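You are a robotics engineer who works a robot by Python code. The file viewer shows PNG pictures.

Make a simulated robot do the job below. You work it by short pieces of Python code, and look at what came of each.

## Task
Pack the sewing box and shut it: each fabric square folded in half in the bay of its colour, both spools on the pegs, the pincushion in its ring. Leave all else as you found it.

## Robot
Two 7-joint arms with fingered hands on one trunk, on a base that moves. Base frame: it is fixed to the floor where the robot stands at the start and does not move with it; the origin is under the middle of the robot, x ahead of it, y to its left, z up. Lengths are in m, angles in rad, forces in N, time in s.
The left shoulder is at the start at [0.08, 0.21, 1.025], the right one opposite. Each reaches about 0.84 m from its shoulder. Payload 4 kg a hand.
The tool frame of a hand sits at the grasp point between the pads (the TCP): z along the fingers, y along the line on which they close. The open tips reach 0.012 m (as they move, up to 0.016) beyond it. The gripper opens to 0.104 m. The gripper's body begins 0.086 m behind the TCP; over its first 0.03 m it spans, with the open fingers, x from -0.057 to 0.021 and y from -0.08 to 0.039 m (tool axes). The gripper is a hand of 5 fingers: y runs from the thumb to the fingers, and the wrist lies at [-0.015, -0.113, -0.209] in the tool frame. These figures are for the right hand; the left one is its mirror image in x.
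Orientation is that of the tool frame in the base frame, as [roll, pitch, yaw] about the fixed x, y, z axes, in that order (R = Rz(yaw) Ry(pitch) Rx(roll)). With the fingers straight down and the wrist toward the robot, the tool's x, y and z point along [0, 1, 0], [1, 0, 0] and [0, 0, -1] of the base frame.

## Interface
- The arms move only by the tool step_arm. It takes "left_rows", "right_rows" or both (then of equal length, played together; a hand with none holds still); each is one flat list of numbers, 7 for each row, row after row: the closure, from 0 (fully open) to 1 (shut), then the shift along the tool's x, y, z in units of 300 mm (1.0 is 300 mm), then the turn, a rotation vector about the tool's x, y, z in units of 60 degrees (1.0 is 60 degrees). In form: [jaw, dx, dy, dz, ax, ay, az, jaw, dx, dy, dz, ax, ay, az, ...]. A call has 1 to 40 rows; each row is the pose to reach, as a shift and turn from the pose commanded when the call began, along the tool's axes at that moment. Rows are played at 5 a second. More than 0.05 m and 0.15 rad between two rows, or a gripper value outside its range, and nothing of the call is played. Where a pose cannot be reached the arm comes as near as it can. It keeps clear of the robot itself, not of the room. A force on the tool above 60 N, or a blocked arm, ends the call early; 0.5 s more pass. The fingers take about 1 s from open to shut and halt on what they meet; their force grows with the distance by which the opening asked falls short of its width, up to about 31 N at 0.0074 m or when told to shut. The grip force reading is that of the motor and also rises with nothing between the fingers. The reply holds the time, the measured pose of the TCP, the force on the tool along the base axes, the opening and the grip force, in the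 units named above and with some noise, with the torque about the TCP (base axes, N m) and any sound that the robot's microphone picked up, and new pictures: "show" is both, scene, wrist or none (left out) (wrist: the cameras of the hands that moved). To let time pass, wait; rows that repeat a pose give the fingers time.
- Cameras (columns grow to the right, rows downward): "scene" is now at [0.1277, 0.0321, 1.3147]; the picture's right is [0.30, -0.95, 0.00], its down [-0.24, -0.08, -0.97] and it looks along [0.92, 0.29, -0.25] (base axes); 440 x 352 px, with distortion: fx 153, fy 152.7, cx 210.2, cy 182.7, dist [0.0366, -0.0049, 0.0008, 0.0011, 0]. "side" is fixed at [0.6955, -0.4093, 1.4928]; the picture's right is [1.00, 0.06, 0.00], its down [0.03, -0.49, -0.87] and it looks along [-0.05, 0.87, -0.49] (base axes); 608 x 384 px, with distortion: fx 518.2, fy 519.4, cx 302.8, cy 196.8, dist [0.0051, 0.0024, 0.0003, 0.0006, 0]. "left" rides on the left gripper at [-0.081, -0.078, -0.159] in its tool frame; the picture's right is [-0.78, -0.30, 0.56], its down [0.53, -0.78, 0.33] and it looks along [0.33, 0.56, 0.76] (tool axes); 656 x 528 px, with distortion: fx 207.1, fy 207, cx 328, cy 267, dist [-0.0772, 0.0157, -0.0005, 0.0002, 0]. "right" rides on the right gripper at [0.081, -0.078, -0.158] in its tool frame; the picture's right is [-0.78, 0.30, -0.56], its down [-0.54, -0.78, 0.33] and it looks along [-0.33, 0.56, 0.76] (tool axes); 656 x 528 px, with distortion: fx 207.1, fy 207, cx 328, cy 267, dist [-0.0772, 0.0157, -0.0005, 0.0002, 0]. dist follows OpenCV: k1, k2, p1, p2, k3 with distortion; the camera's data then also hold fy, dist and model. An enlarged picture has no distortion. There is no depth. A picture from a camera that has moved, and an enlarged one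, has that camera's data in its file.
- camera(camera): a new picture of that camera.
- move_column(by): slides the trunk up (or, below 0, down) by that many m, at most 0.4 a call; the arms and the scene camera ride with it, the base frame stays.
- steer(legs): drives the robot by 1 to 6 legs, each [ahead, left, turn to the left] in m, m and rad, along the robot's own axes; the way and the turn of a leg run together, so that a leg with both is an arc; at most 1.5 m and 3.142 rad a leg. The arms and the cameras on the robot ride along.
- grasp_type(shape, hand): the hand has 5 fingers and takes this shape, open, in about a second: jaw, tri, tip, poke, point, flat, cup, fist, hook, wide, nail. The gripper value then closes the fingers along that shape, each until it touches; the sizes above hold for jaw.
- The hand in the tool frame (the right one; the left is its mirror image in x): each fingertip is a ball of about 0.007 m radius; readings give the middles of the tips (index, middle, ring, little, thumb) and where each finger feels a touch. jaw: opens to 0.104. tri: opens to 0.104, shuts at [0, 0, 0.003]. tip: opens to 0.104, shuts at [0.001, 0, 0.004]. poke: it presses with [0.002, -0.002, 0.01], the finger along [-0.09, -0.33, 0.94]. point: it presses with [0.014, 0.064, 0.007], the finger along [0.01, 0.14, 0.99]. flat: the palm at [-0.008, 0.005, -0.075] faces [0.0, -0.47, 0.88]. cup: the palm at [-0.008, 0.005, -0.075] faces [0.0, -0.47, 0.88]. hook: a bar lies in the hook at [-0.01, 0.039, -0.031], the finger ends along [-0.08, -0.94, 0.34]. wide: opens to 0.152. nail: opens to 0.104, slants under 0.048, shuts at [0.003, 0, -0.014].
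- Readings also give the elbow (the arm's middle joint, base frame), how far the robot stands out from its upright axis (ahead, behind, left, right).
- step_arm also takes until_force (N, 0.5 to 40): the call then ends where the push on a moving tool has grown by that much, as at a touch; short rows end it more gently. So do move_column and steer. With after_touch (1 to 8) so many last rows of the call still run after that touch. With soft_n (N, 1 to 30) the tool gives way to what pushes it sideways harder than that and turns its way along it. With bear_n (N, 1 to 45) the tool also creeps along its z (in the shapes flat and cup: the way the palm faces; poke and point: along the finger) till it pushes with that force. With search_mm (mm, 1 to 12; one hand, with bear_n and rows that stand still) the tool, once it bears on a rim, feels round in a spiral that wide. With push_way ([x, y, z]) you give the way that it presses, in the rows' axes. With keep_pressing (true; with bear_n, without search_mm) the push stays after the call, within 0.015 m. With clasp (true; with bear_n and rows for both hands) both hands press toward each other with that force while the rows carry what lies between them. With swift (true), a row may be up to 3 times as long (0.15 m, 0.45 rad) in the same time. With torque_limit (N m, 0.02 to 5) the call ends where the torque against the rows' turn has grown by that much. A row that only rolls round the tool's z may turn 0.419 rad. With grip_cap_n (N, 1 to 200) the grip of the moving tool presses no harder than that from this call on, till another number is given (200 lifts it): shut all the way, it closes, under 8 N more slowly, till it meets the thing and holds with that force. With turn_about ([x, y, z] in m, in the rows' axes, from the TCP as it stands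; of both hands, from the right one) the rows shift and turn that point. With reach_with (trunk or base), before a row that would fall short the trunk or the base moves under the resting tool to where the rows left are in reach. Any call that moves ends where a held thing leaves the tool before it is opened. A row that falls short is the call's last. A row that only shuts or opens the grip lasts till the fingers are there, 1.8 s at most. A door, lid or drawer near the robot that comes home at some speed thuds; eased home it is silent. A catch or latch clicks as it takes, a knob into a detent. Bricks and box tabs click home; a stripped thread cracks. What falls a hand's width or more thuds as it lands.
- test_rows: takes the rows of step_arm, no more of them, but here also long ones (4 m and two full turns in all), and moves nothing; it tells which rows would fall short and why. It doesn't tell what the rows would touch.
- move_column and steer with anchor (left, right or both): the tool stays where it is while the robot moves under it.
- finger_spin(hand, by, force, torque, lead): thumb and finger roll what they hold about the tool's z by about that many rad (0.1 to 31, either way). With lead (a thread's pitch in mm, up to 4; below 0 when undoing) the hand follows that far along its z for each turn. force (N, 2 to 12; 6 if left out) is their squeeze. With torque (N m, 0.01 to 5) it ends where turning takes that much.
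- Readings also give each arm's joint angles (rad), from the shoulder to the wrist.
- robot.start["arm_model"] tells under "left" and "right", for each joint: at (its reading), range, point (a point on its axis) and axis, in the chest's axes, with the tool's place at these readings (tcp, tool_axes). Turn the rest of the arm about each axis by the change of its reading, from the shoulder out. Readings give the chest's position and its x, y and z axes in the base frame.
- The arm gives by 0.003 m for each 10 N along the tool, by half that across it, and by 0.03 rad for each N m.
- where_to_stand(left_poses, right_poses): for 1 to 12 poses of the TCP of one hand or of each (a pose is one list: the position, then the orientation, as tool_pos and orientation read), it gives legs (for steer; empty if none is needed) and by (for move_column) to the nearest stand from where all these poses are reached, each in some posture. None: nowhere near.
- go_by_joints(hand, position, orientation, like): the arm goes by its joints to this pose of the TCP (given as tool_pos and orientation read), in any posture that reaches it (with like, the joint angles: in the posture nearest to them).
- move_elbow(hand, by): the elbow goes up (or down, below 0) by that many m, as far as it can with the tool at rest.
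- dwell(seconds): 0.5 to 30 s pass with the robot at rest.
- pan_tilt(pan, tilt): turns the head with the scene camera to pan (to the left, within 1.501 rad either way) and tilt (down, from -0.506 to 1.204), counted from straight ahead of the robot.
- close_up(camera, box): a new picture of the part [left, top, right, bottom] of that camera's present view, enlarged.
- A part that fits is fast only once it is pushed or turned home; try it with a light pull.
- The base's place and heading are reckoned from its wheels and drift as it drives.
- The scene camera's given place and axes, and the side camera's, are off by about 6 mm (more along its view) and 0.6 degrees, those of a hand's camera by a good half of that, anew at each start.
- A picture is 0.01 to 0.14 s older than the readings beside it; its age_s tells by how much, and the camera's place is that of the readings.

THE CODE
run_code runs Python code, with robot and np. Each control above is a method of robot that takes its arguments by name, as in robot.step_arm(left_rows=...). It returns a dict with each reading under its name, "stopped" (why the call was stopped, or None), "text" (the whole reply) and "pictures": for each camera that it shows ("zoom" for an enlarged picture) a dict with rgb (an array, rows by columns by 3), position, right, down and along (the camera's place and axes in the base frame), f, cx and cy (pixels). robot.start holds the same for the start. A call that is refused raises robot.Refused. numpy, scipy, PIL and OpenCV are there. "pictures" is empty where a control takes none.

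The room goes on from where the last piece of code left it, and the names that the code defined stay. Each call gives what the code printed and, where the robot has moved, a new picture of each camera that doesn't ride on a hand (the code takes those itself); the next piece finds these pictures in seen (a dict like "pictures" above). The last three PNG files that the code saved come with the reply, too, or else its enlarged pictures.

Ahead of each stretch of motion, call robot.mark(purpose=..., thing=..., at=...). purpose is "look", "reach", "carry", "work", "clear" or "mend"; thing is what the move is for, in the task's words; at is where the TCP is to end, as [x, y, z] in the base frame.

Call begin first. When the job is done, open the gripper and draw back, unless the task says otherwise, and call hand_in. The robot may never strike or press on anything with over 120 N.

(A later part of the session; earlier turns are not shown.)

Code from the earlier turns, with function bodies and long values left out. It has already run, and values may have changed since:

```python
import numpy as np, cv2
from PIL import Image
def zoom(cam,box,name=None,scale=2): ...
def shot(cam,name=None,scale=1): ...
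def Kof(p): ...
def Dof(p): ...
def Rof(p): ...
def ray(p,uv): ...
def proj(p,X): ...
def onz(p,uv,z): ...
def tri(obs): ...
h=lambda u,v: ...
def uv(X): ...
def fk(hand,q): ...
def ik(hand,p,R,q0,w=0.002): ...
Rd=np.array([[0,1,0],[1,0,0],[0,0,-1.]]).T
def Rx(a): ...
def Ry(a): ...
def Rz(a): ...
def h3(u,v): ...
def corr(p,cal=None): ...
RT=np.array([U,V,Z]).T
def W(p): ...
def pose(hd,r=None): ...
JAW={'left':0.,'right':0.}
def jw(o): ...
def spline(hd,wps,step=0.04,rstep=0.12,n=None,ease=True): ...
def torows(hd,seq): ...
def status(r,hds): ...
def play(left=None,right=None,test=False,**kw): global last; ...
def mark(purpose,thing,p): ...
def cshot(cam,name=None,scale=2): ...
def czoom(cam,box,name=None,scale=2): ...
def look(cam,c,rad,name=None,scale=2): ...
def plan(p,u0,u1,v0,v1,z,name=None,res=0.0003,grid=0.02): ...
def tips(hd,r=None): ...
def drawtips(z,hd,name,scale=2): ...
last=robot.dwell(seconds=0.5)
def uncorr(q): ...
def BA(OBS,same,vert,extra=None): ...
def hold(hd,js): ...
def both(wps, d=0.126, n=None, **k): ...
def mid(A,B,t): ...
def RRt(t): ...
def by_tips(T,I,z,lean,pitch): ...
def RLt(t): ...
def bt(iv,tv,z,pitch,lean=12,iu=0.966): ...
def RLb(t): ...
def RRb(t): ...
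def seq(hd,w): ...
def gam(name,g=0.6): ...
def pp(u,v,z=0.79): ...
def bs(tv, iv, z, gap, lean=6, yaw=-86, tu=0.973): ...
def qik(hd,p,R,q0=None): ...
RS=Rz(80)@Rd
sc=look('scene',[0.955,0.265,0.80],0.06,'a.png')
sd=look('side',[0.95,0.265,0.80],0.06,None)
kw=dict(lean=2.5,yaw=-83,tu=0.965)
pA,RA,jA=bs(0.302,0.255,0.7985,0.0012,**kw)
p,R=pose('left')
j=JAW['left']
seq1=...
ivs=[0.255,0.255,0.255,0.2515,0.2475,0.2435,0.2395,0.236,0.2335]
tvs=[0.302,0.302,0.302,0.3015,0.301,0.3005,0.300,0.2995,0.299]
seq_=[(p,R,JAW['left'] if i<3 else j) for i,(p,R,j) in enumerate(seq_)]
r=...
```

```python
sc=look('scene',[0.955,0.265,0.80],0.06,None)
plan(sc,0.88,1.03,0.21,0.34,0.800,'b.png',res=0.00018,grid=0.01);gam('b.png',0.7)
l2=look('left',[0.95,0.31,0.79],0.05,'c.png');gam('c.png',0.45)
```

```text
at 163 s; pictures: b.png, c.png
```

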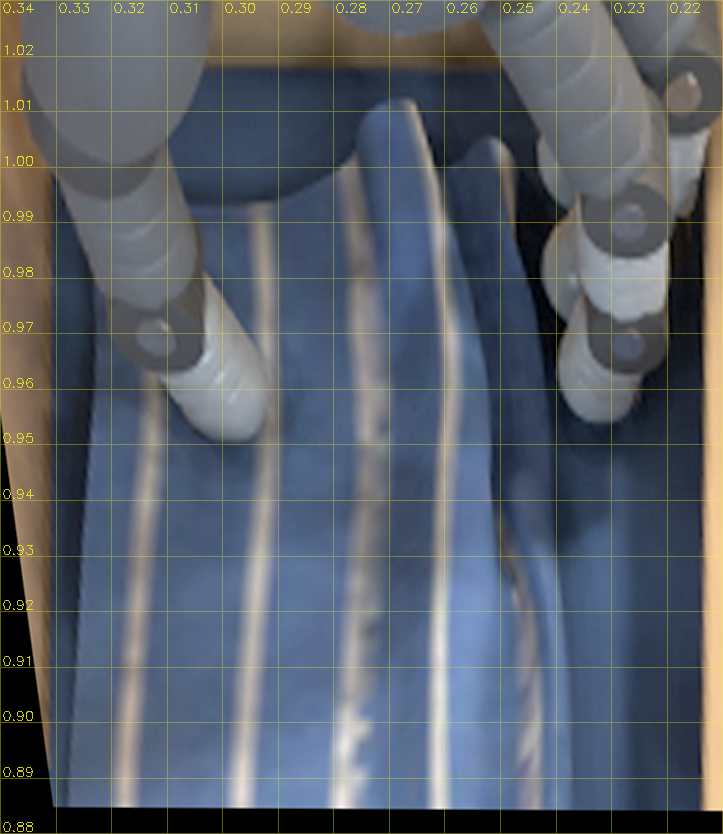

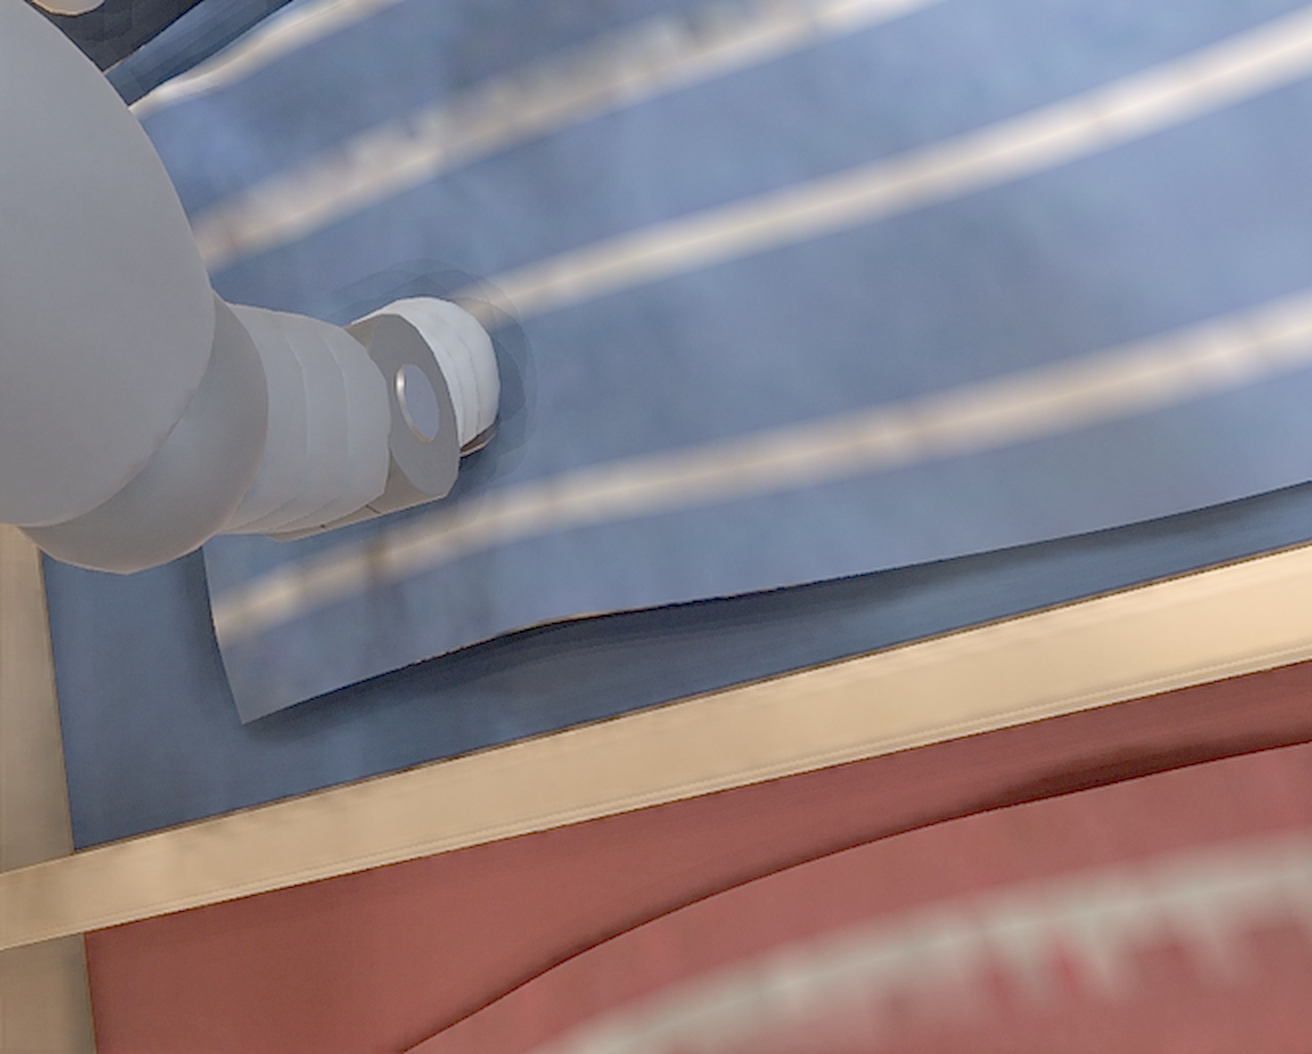

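```python
def hole(p,c,rad=0.0165,name=None):
    # centre of the light wooden top face seen round table point c
    res=0.0001;im=plan(p,c[0]-0.03,c[0]+0.03,c[1]-0.03,c[1]+0.03,c[2],None,res=res,grid=0.01)
    if name:Image.fromarray(im).save(name)
    return im
pr=look('right',[0.6306,-0.019,0.815],0.04,'a.png')
sc=look('scene',[0.6306,-0.019,0.81],0.04,None)
sd=look('side',[0.6306,-0.019,0.81],0.04,None)
c=[0.6306,-0.019,0.822]
Image.fromarray(np.hstack([hole(pr,c),hole(sc,c),hole(sd,c)])).save('b.png')
c=[0.6554,0.243,0.822]
sc2=look('scene',c,0.04,None);sd2=look('side',c,0.04,None);pr2=look('right',c,0.04,None)
Image.fromarray(np.hstack([hole(pr2,c),hole(sc2,c),hole(sd2,c)])).save('c.png')
```

```text
at 163 s; pictures: a.png, b.png, c.png
```

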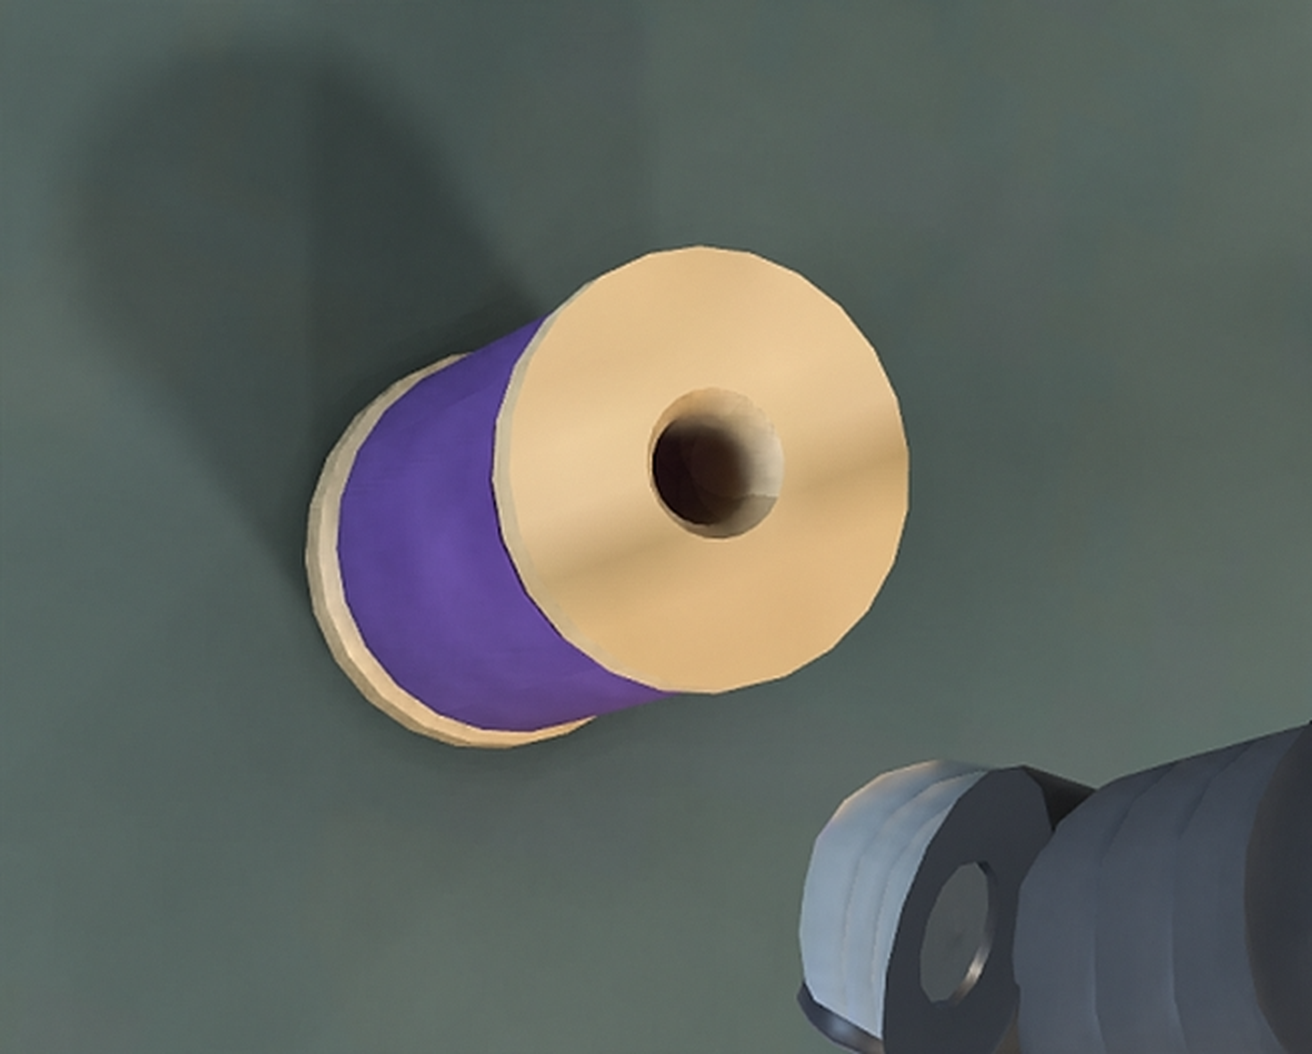

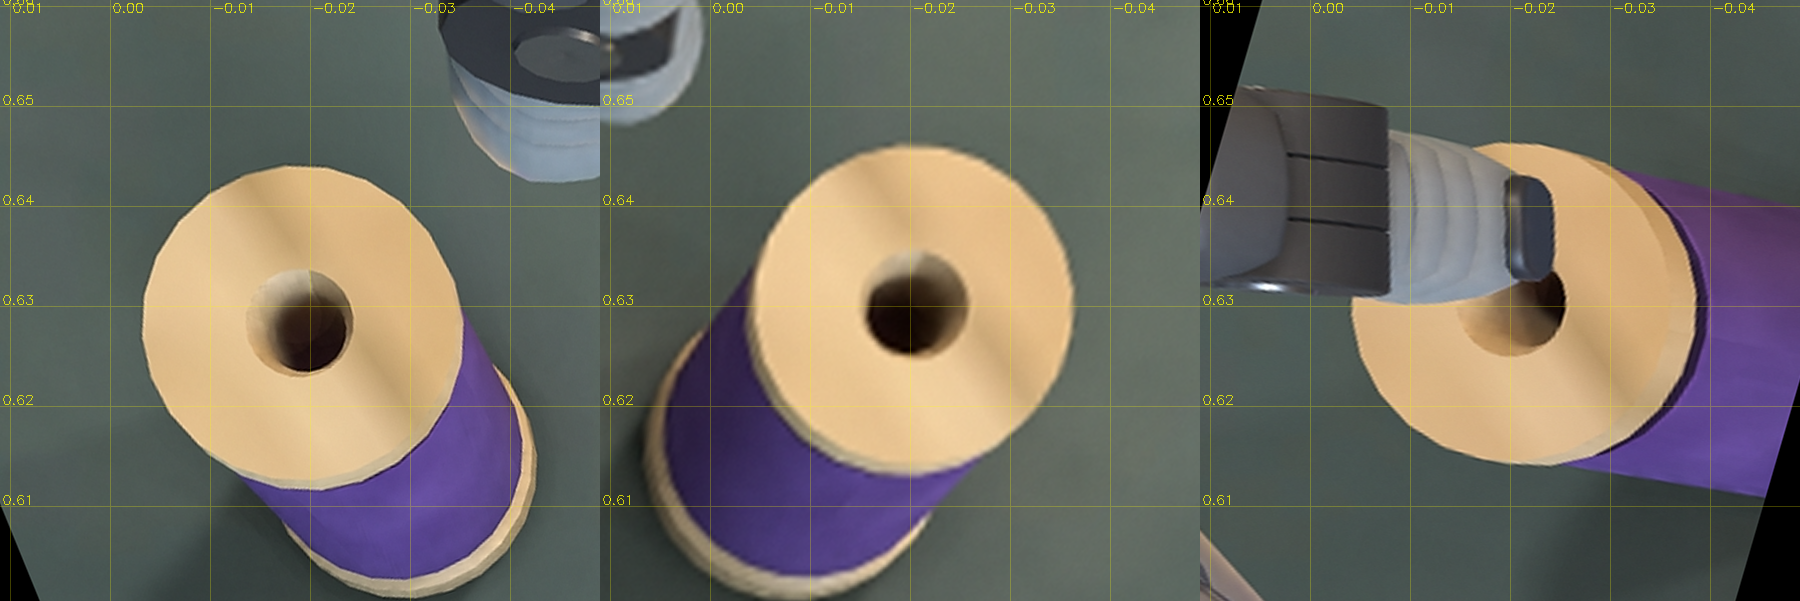

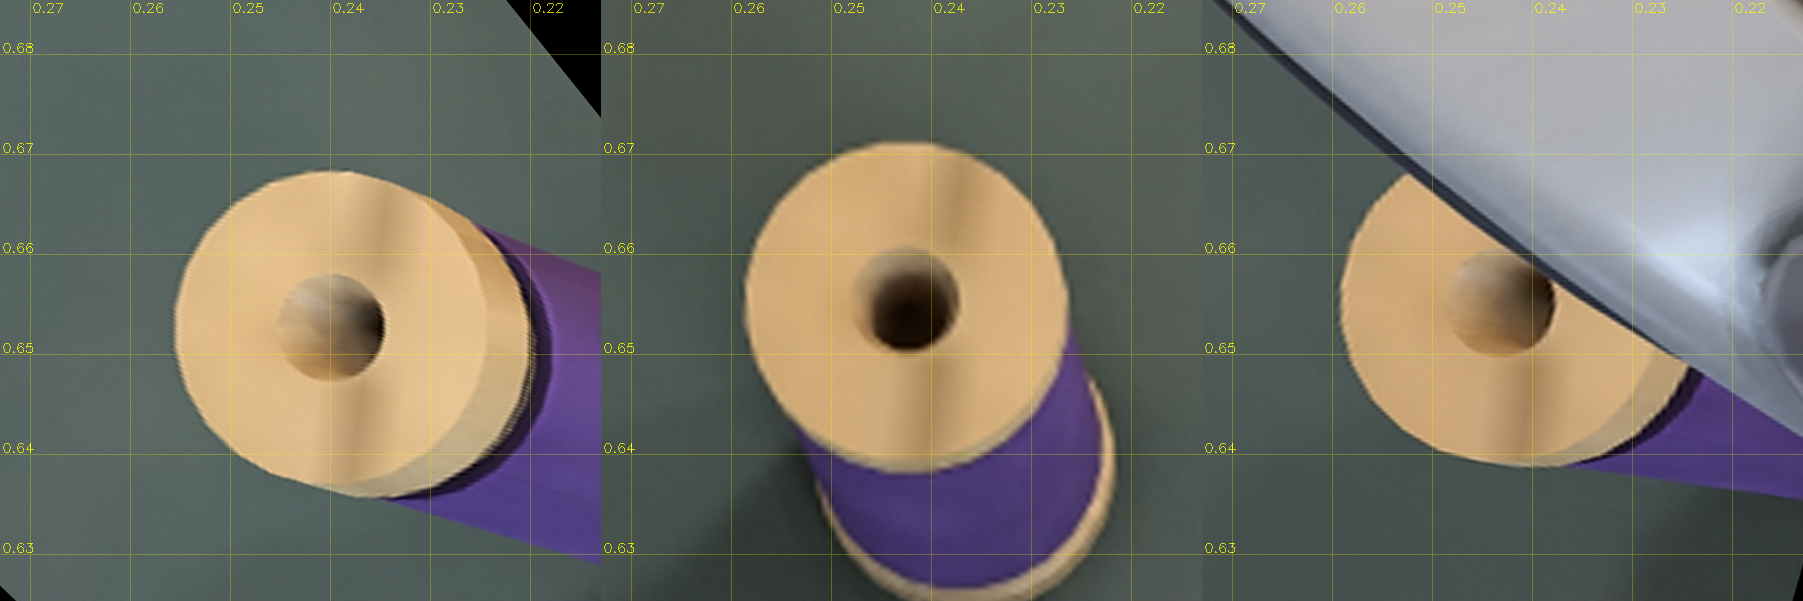

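```python
RLs=Rz(-78)@Rd
spR=np.array([0.629,-0.0195,0.8125]);spL=np.array([0.655,0.2425,0.8125])
gR=spR-RS@[-0.0022,0.0007,0];gL=spL-RLs@[0.0022,0.0007,0]
p,R=pose('left')
mark('clear','blue fabric square',[0.93,0.268,0.875])
s1=spline('left',[(p+[0,0.003,0.02],R,None),([0.955,0.268,0.858],RLs,None),([0.90,0.265,0.885],RLs,jw(0.058)),([0.76,0.25,0.888],RLs,None),(gL+[0.012,0,0.055],RLs,jw(0.06)),(gL+[0,0,0.025],RLs,None),(gL,RLs,None)],step=0.035)
n=len(s1);print(n)
s2=hold('right',[JAW['right']]*(n-6))+spline('right',[(gR+[0,0,0.03],RS,None),(gR,RS,None)],n=6)
S=dict(left=s1,right=s2)
r=robot.test_rows(left_rows=torows('left',S['left']),right_rows=torows('right',S['right']));print(r['text'][:100])
if 'every row is in reach' in r['text']:
    mark('reach','spools',gL)
    r=play(**S);print(gL,gR)
    a=look('right',spR,0.05,'a.png');b=look('left',spL,0.05,'b.png')
    c=look('scene',[0.92,0.2,0.80],0.27,'c.png',scale=3)
```

```text
14
every row is in reach
left fingertips at the last pose, as now bent (base frame): [[0.546, 0.416, 0.
t 166.7 stopped None chest z 1.1445
left p [0.652  0.2447 0.8102] rot [ -0.4  -0.  -77.8] F [-1.   1.1 -0.6] open 0.0596 grip 0.0 q [1.197, 0.819, -1.7, 2.026, 1.189, -1.243, -0.586] elbow [0.45 0.58 0.94]
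right p [ 0.6265 -0.0188  0.8126] rot [ 0.1 -0.  80.1] F [-0.5  0.4 -0.2] open 0.0619 grip 0.1 q [1.456, 1.234, -1.929, 2.073, 1.581, -0.967, -0.862] elbow [ 0.41 -0.34  1.05]
  > left joints allow a turn about the tool's z of: [3.142, -3.84]
  > right joints allow a turn about the tool's z of: [2.094, -3.316]
[0.6527 0.2427 0.8125] [ 0.6267 -0.0198  0.8125]
at 167 s; pictures: scene, side, a.png, b.png, c.png
```

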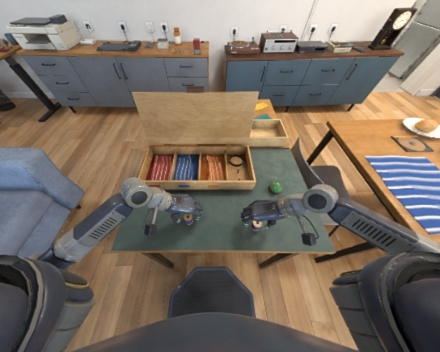

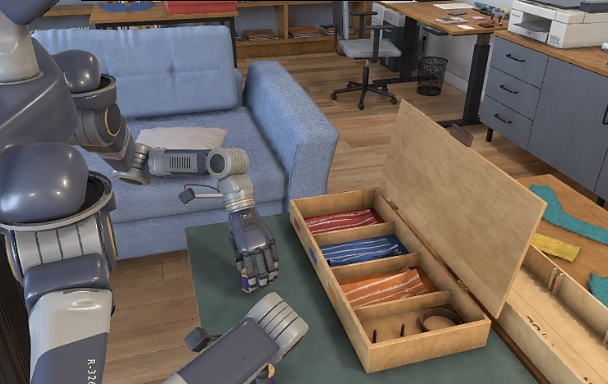

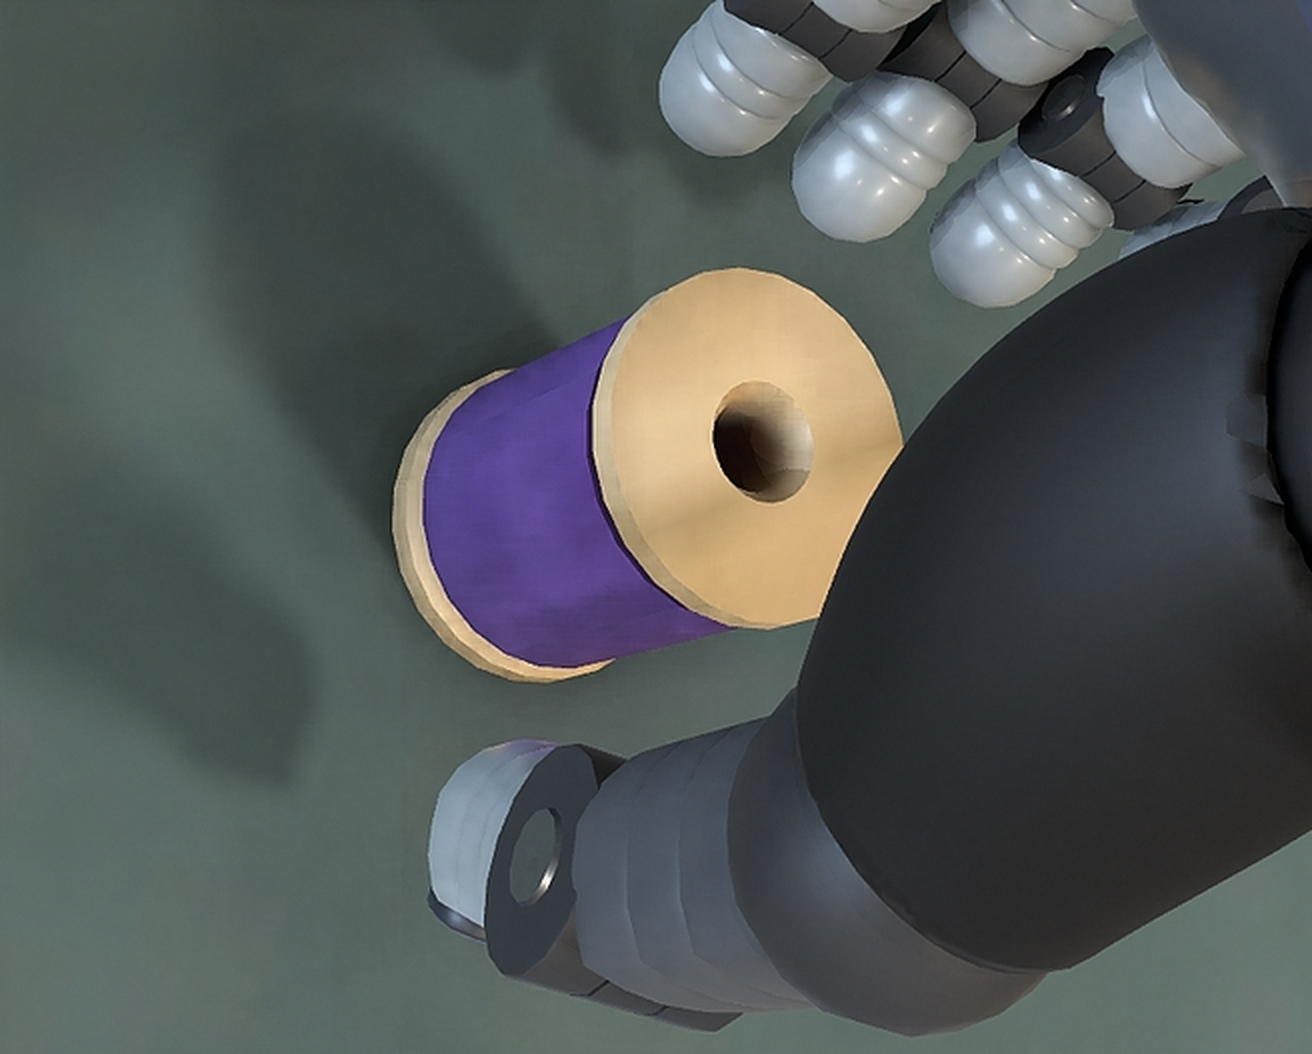

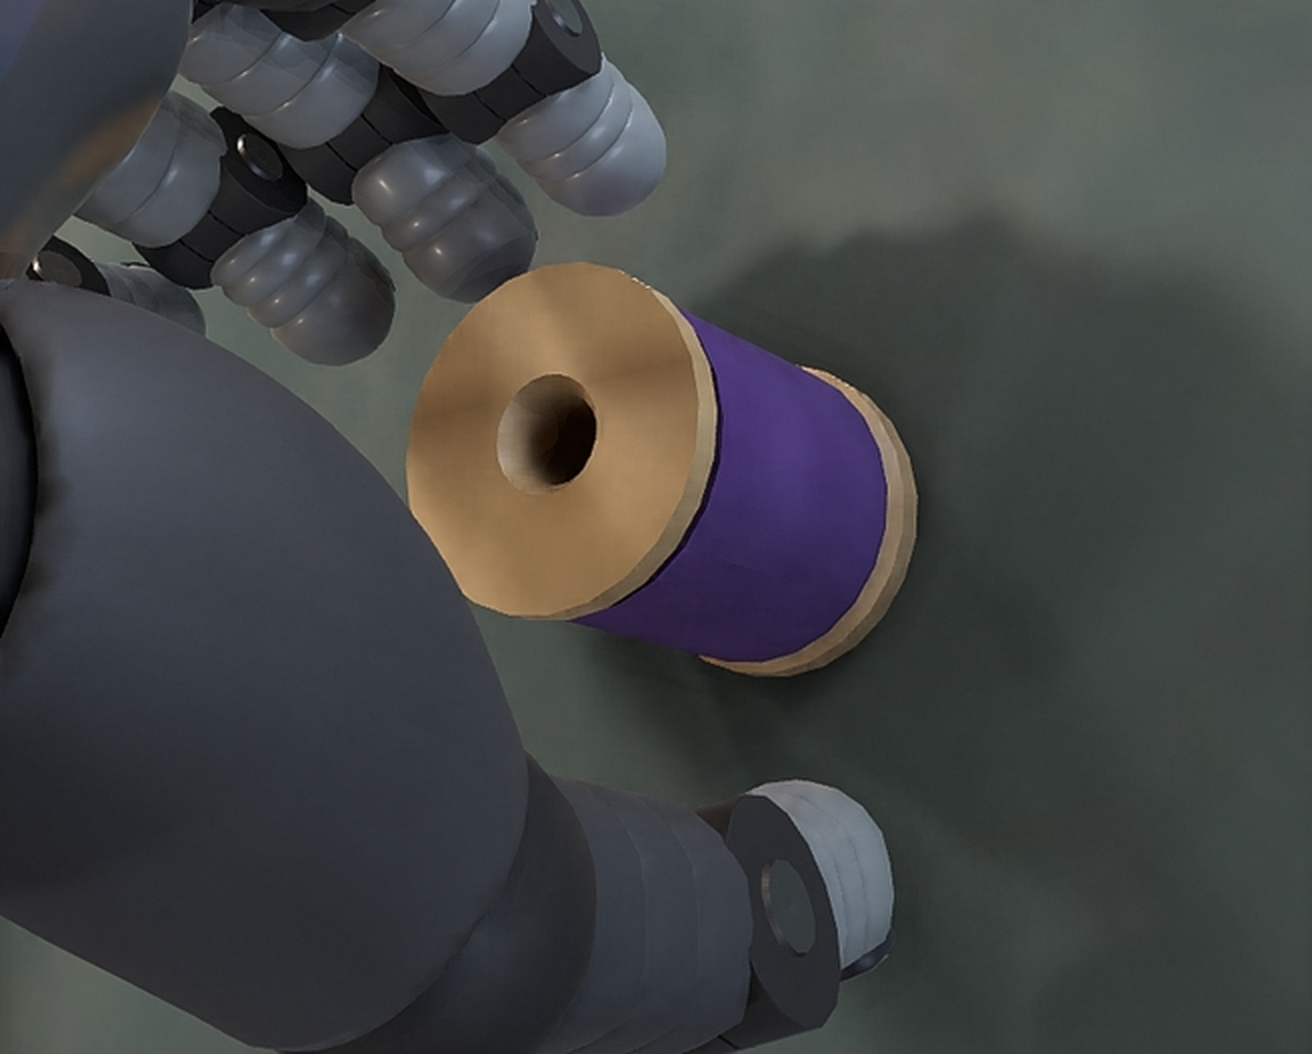

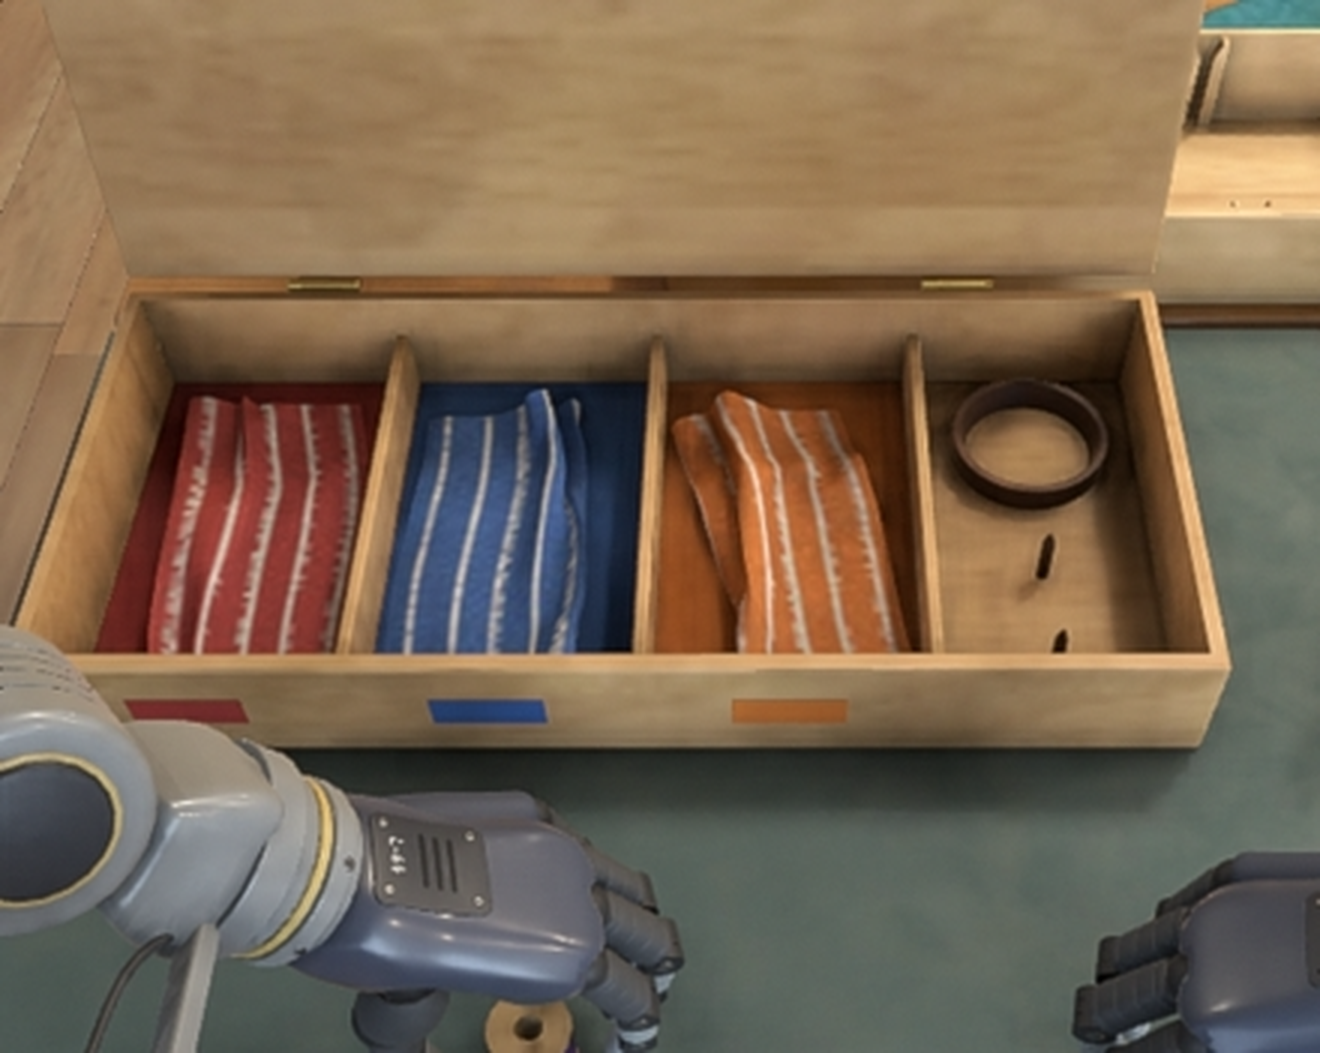

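```python
cR=uv(onz(a,h(763,442),0.822));cL=uv(onz(b,h(547,434),0.822));print(cR,cL)
for hd,c_ in (('right',cR),('left',cL)):
    p,R=pose(hd);print(hd,((c_-p)@R).round(4))
gR=np.r_[cR[:2],0.8125]-RS@[-0.0022,0.0007,0];gL=np.r_[cL[:2],0.8125]-RLs@[0.0022,0.0007,0]
print(gR,gL)
```

```text
[ 0.6285 -0.0195  0.822 ] [0.6551 0.2417 0.822 ]
right [-0.002  -0.0004 -0.0094]
left [ 0.0022  0.0036 -0.0118]
[ 0.6262 -0.0198  0.8125] [0.6528 0.242  0.8125]
at 167 s; pictures: none, as the robot has not moved
```

```python
js=[jw(0.05),jw(0.042),jw(0.036),jw(0.030),jw(0.023),jw(0.023)]
mark('reach','spools',gL)
r=play(left=[(gL,RLs,j) for j in js],right=[(gR,RS,j) for j in js],grip_cap_n=10)
print(tips('left').round(4),tips('right').round(4))
a=look('right',spR,0.05,'a.png');b=look('left',spL,0.05,'b.png')
```

```text
t 169.4 stopped None chest z 1.1445
left p [0.654  0.2425 0.8133] rot [ -0.1  -0.3 -77.7] F [ 0.1 -0.8  0.2] open 0.0279 grip 9.9 q [1.185, 0.819, -1.693, 2.033, 1.18, -1.243, -0.574] elbow [0.45 0.57 0.94]
right p [ 0.6265 -0.019   0.8122] rot [ 0.1 -0.  80.1] F [-0.1  0.1  0. ] open 0.0292 grip 7.5 q [1.457, 1.234, -1.93, 2.072, 1.581, -0.967, -0.864] elbow [ 0.41 -0.34  1.05]
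  > left_mean force: [0.05, -0.08, -0.08]
  > left_touch: [[-0.0043, 0.0163, 0.0042], [0.0079, 0.0163, 0.0029], -, -, [0.0, -0.0137, 0.0014]]
  > right_mean force: [-0.01, -0.21, 0.15]
  > right_touch: [[0.0045, 0.0159, 0.0041], [-0.009, 0.018, 0.0034], -, -, [-0.001, -0.0121, 0.0014]]
  > left joints allow a turn about the tool's z of: [3.316, -3.84]
  > right joints allow a turn about the tool's z of: [2.094, -3.316]
[[0.6511 0.2205 0.8098]
 [0.6688 0.2243 0.8105]
 [0.6849 0.2328 0.8132]
 [0.6992 0.2343 0.8258]
 [0.6494 0.2601 0.8114]] [[ 0.6246  0.0035  0.8079]
 [ 0.6411  0.001   0.8087]
 [ 0.657  -0.0064  0.8115]
 [ 0.6719 -0.008   0.8243]
 [ 0.623  -0.0379  0.8104]]
at 169 s; pictures: scene, side, a.png, b.png
```

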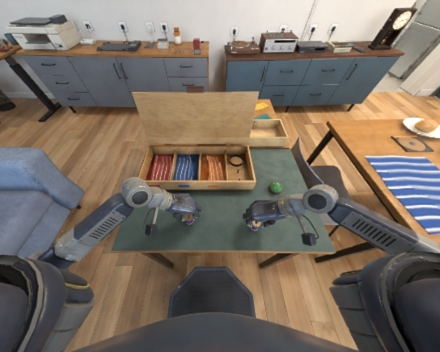

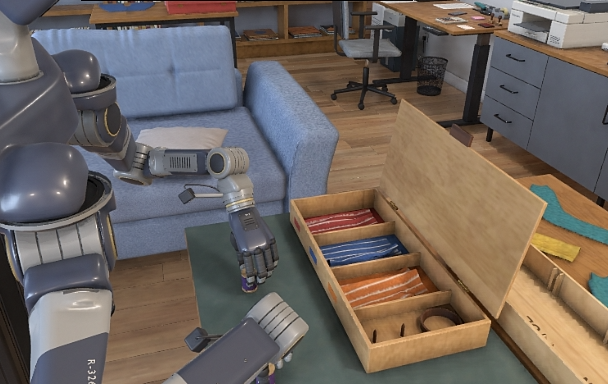

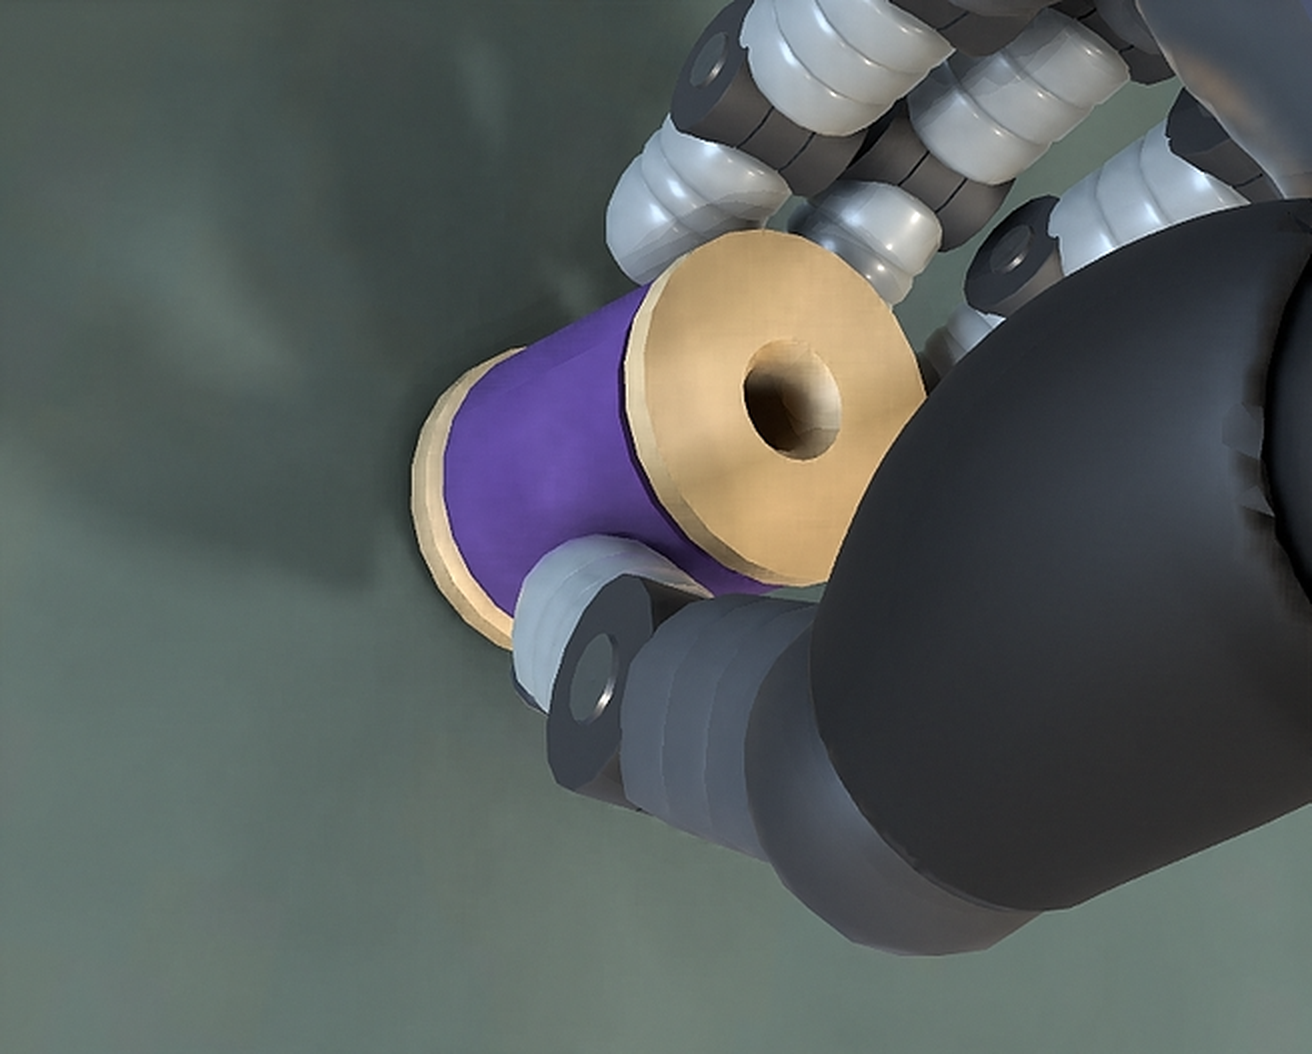

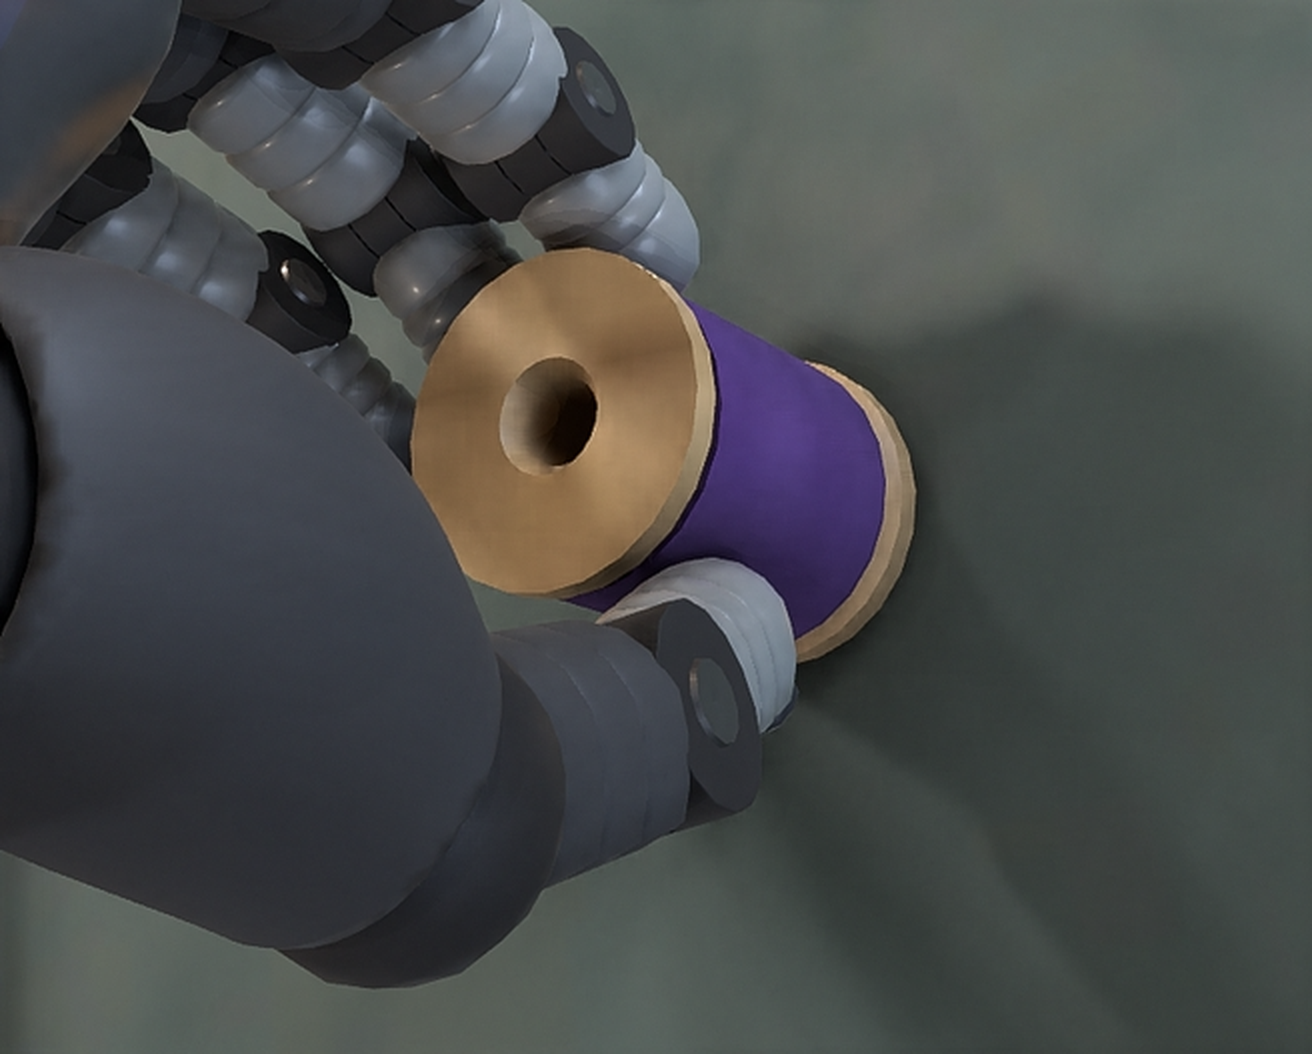

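```python
peg1=np.array([0.8443,0.0208,0.816]);peg2=np.array([0.9002,0.0205,0.816])
offR=np.array([-0.0022,0.0025,0.0315]);offL=np.array([0.0022,0.0018,0.0322])
tR=peg1+[0,0,0.007]-RS@offR
pr_,_=pose('right');pl_,_=pose('left')
RLp=Rz(-72)@Rd
wr=[(pr_+[0.002,0,0.03],RS,None),([0.70,-0.005,0.885],RS,None),([0.80,0.015,0.893],RS,None),([tR[0]-0.002,tR[1],0.885],RS,None),(tR,RS,None)]
wl=[(pl_+[0.002,0,0.03],RLs,None),([0.71,0.23,0.885],None,None),([0.81,0.20,0.895],RLp,None)]
s2=spline('right',wr,step=0.032);s1=spline('left',wl,n=len(s2));print(len(s2))
S=dict(left=s1,right=s2)
r=robot.test_rows(left_rows=torows('left',S['left']),right_rows=torows('right',S['right']));print(r['text'][:100])
if 'every row is in reach' in r['text']:
    mark('carry','spools',tR)
    r=play(**S);print(tR)
    a=look('right',peg1+[0,0,0.015],0.05,'a.png');b=look('side',peg1+[0.02,0,0.015],0.06,'b.png')
    c=look('scene',peg1+[0.02,0,0.015],0.06,'c.png')
```

```text
12
every row is in reach
left fingertips at the last pose, as now bent (base frame): [[0.705, 0.432, 0.
t 172.3 stopped None chest z 1.1436
left p [0.8081 0.1972 0.8953] rot [  0.5   0.2 -72.3] F [-0.5  0.4 -0.1] open 0.0281 grip 9.7 q [0.583, 1.138, -1.239, 1.55, 1.375, -1.274, -0.45] elbow [0.6  0.53 1.01]
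right p [0.8427 0.0185 0.8541] rot [ 0.2 -0.  80.1] F [-0.2  0.5 -0.3] open 0.0244 grip 6.2 q [0.756, 1.323, -1.534, 1.302, 1.843, -1.134, -0.974] elbow [ 0.59 -0.27  1.07]
  > left_touch: [[-0.0031, 0.0168, 0.004], [0.0077, 0.0162, 0.0034], -, -, [-0.0002, -0.014, 0.0014]]
  > right_touch: [[0.0029, 0.014, 0.0037], [-0.0113, 0.0173, 0.0047], -, -, [-0.0018, -0.0134, 0.0032]]
  > left joints allow a turn about the tool's z of: [2.443, -3.316]
  > right joints allow a turn about the tool's z of: [3.665, -2.094]
[0.8417 0.0187 0.8545]
at 172 s; pictures: scene, side, a.png, b.png, c.png
```

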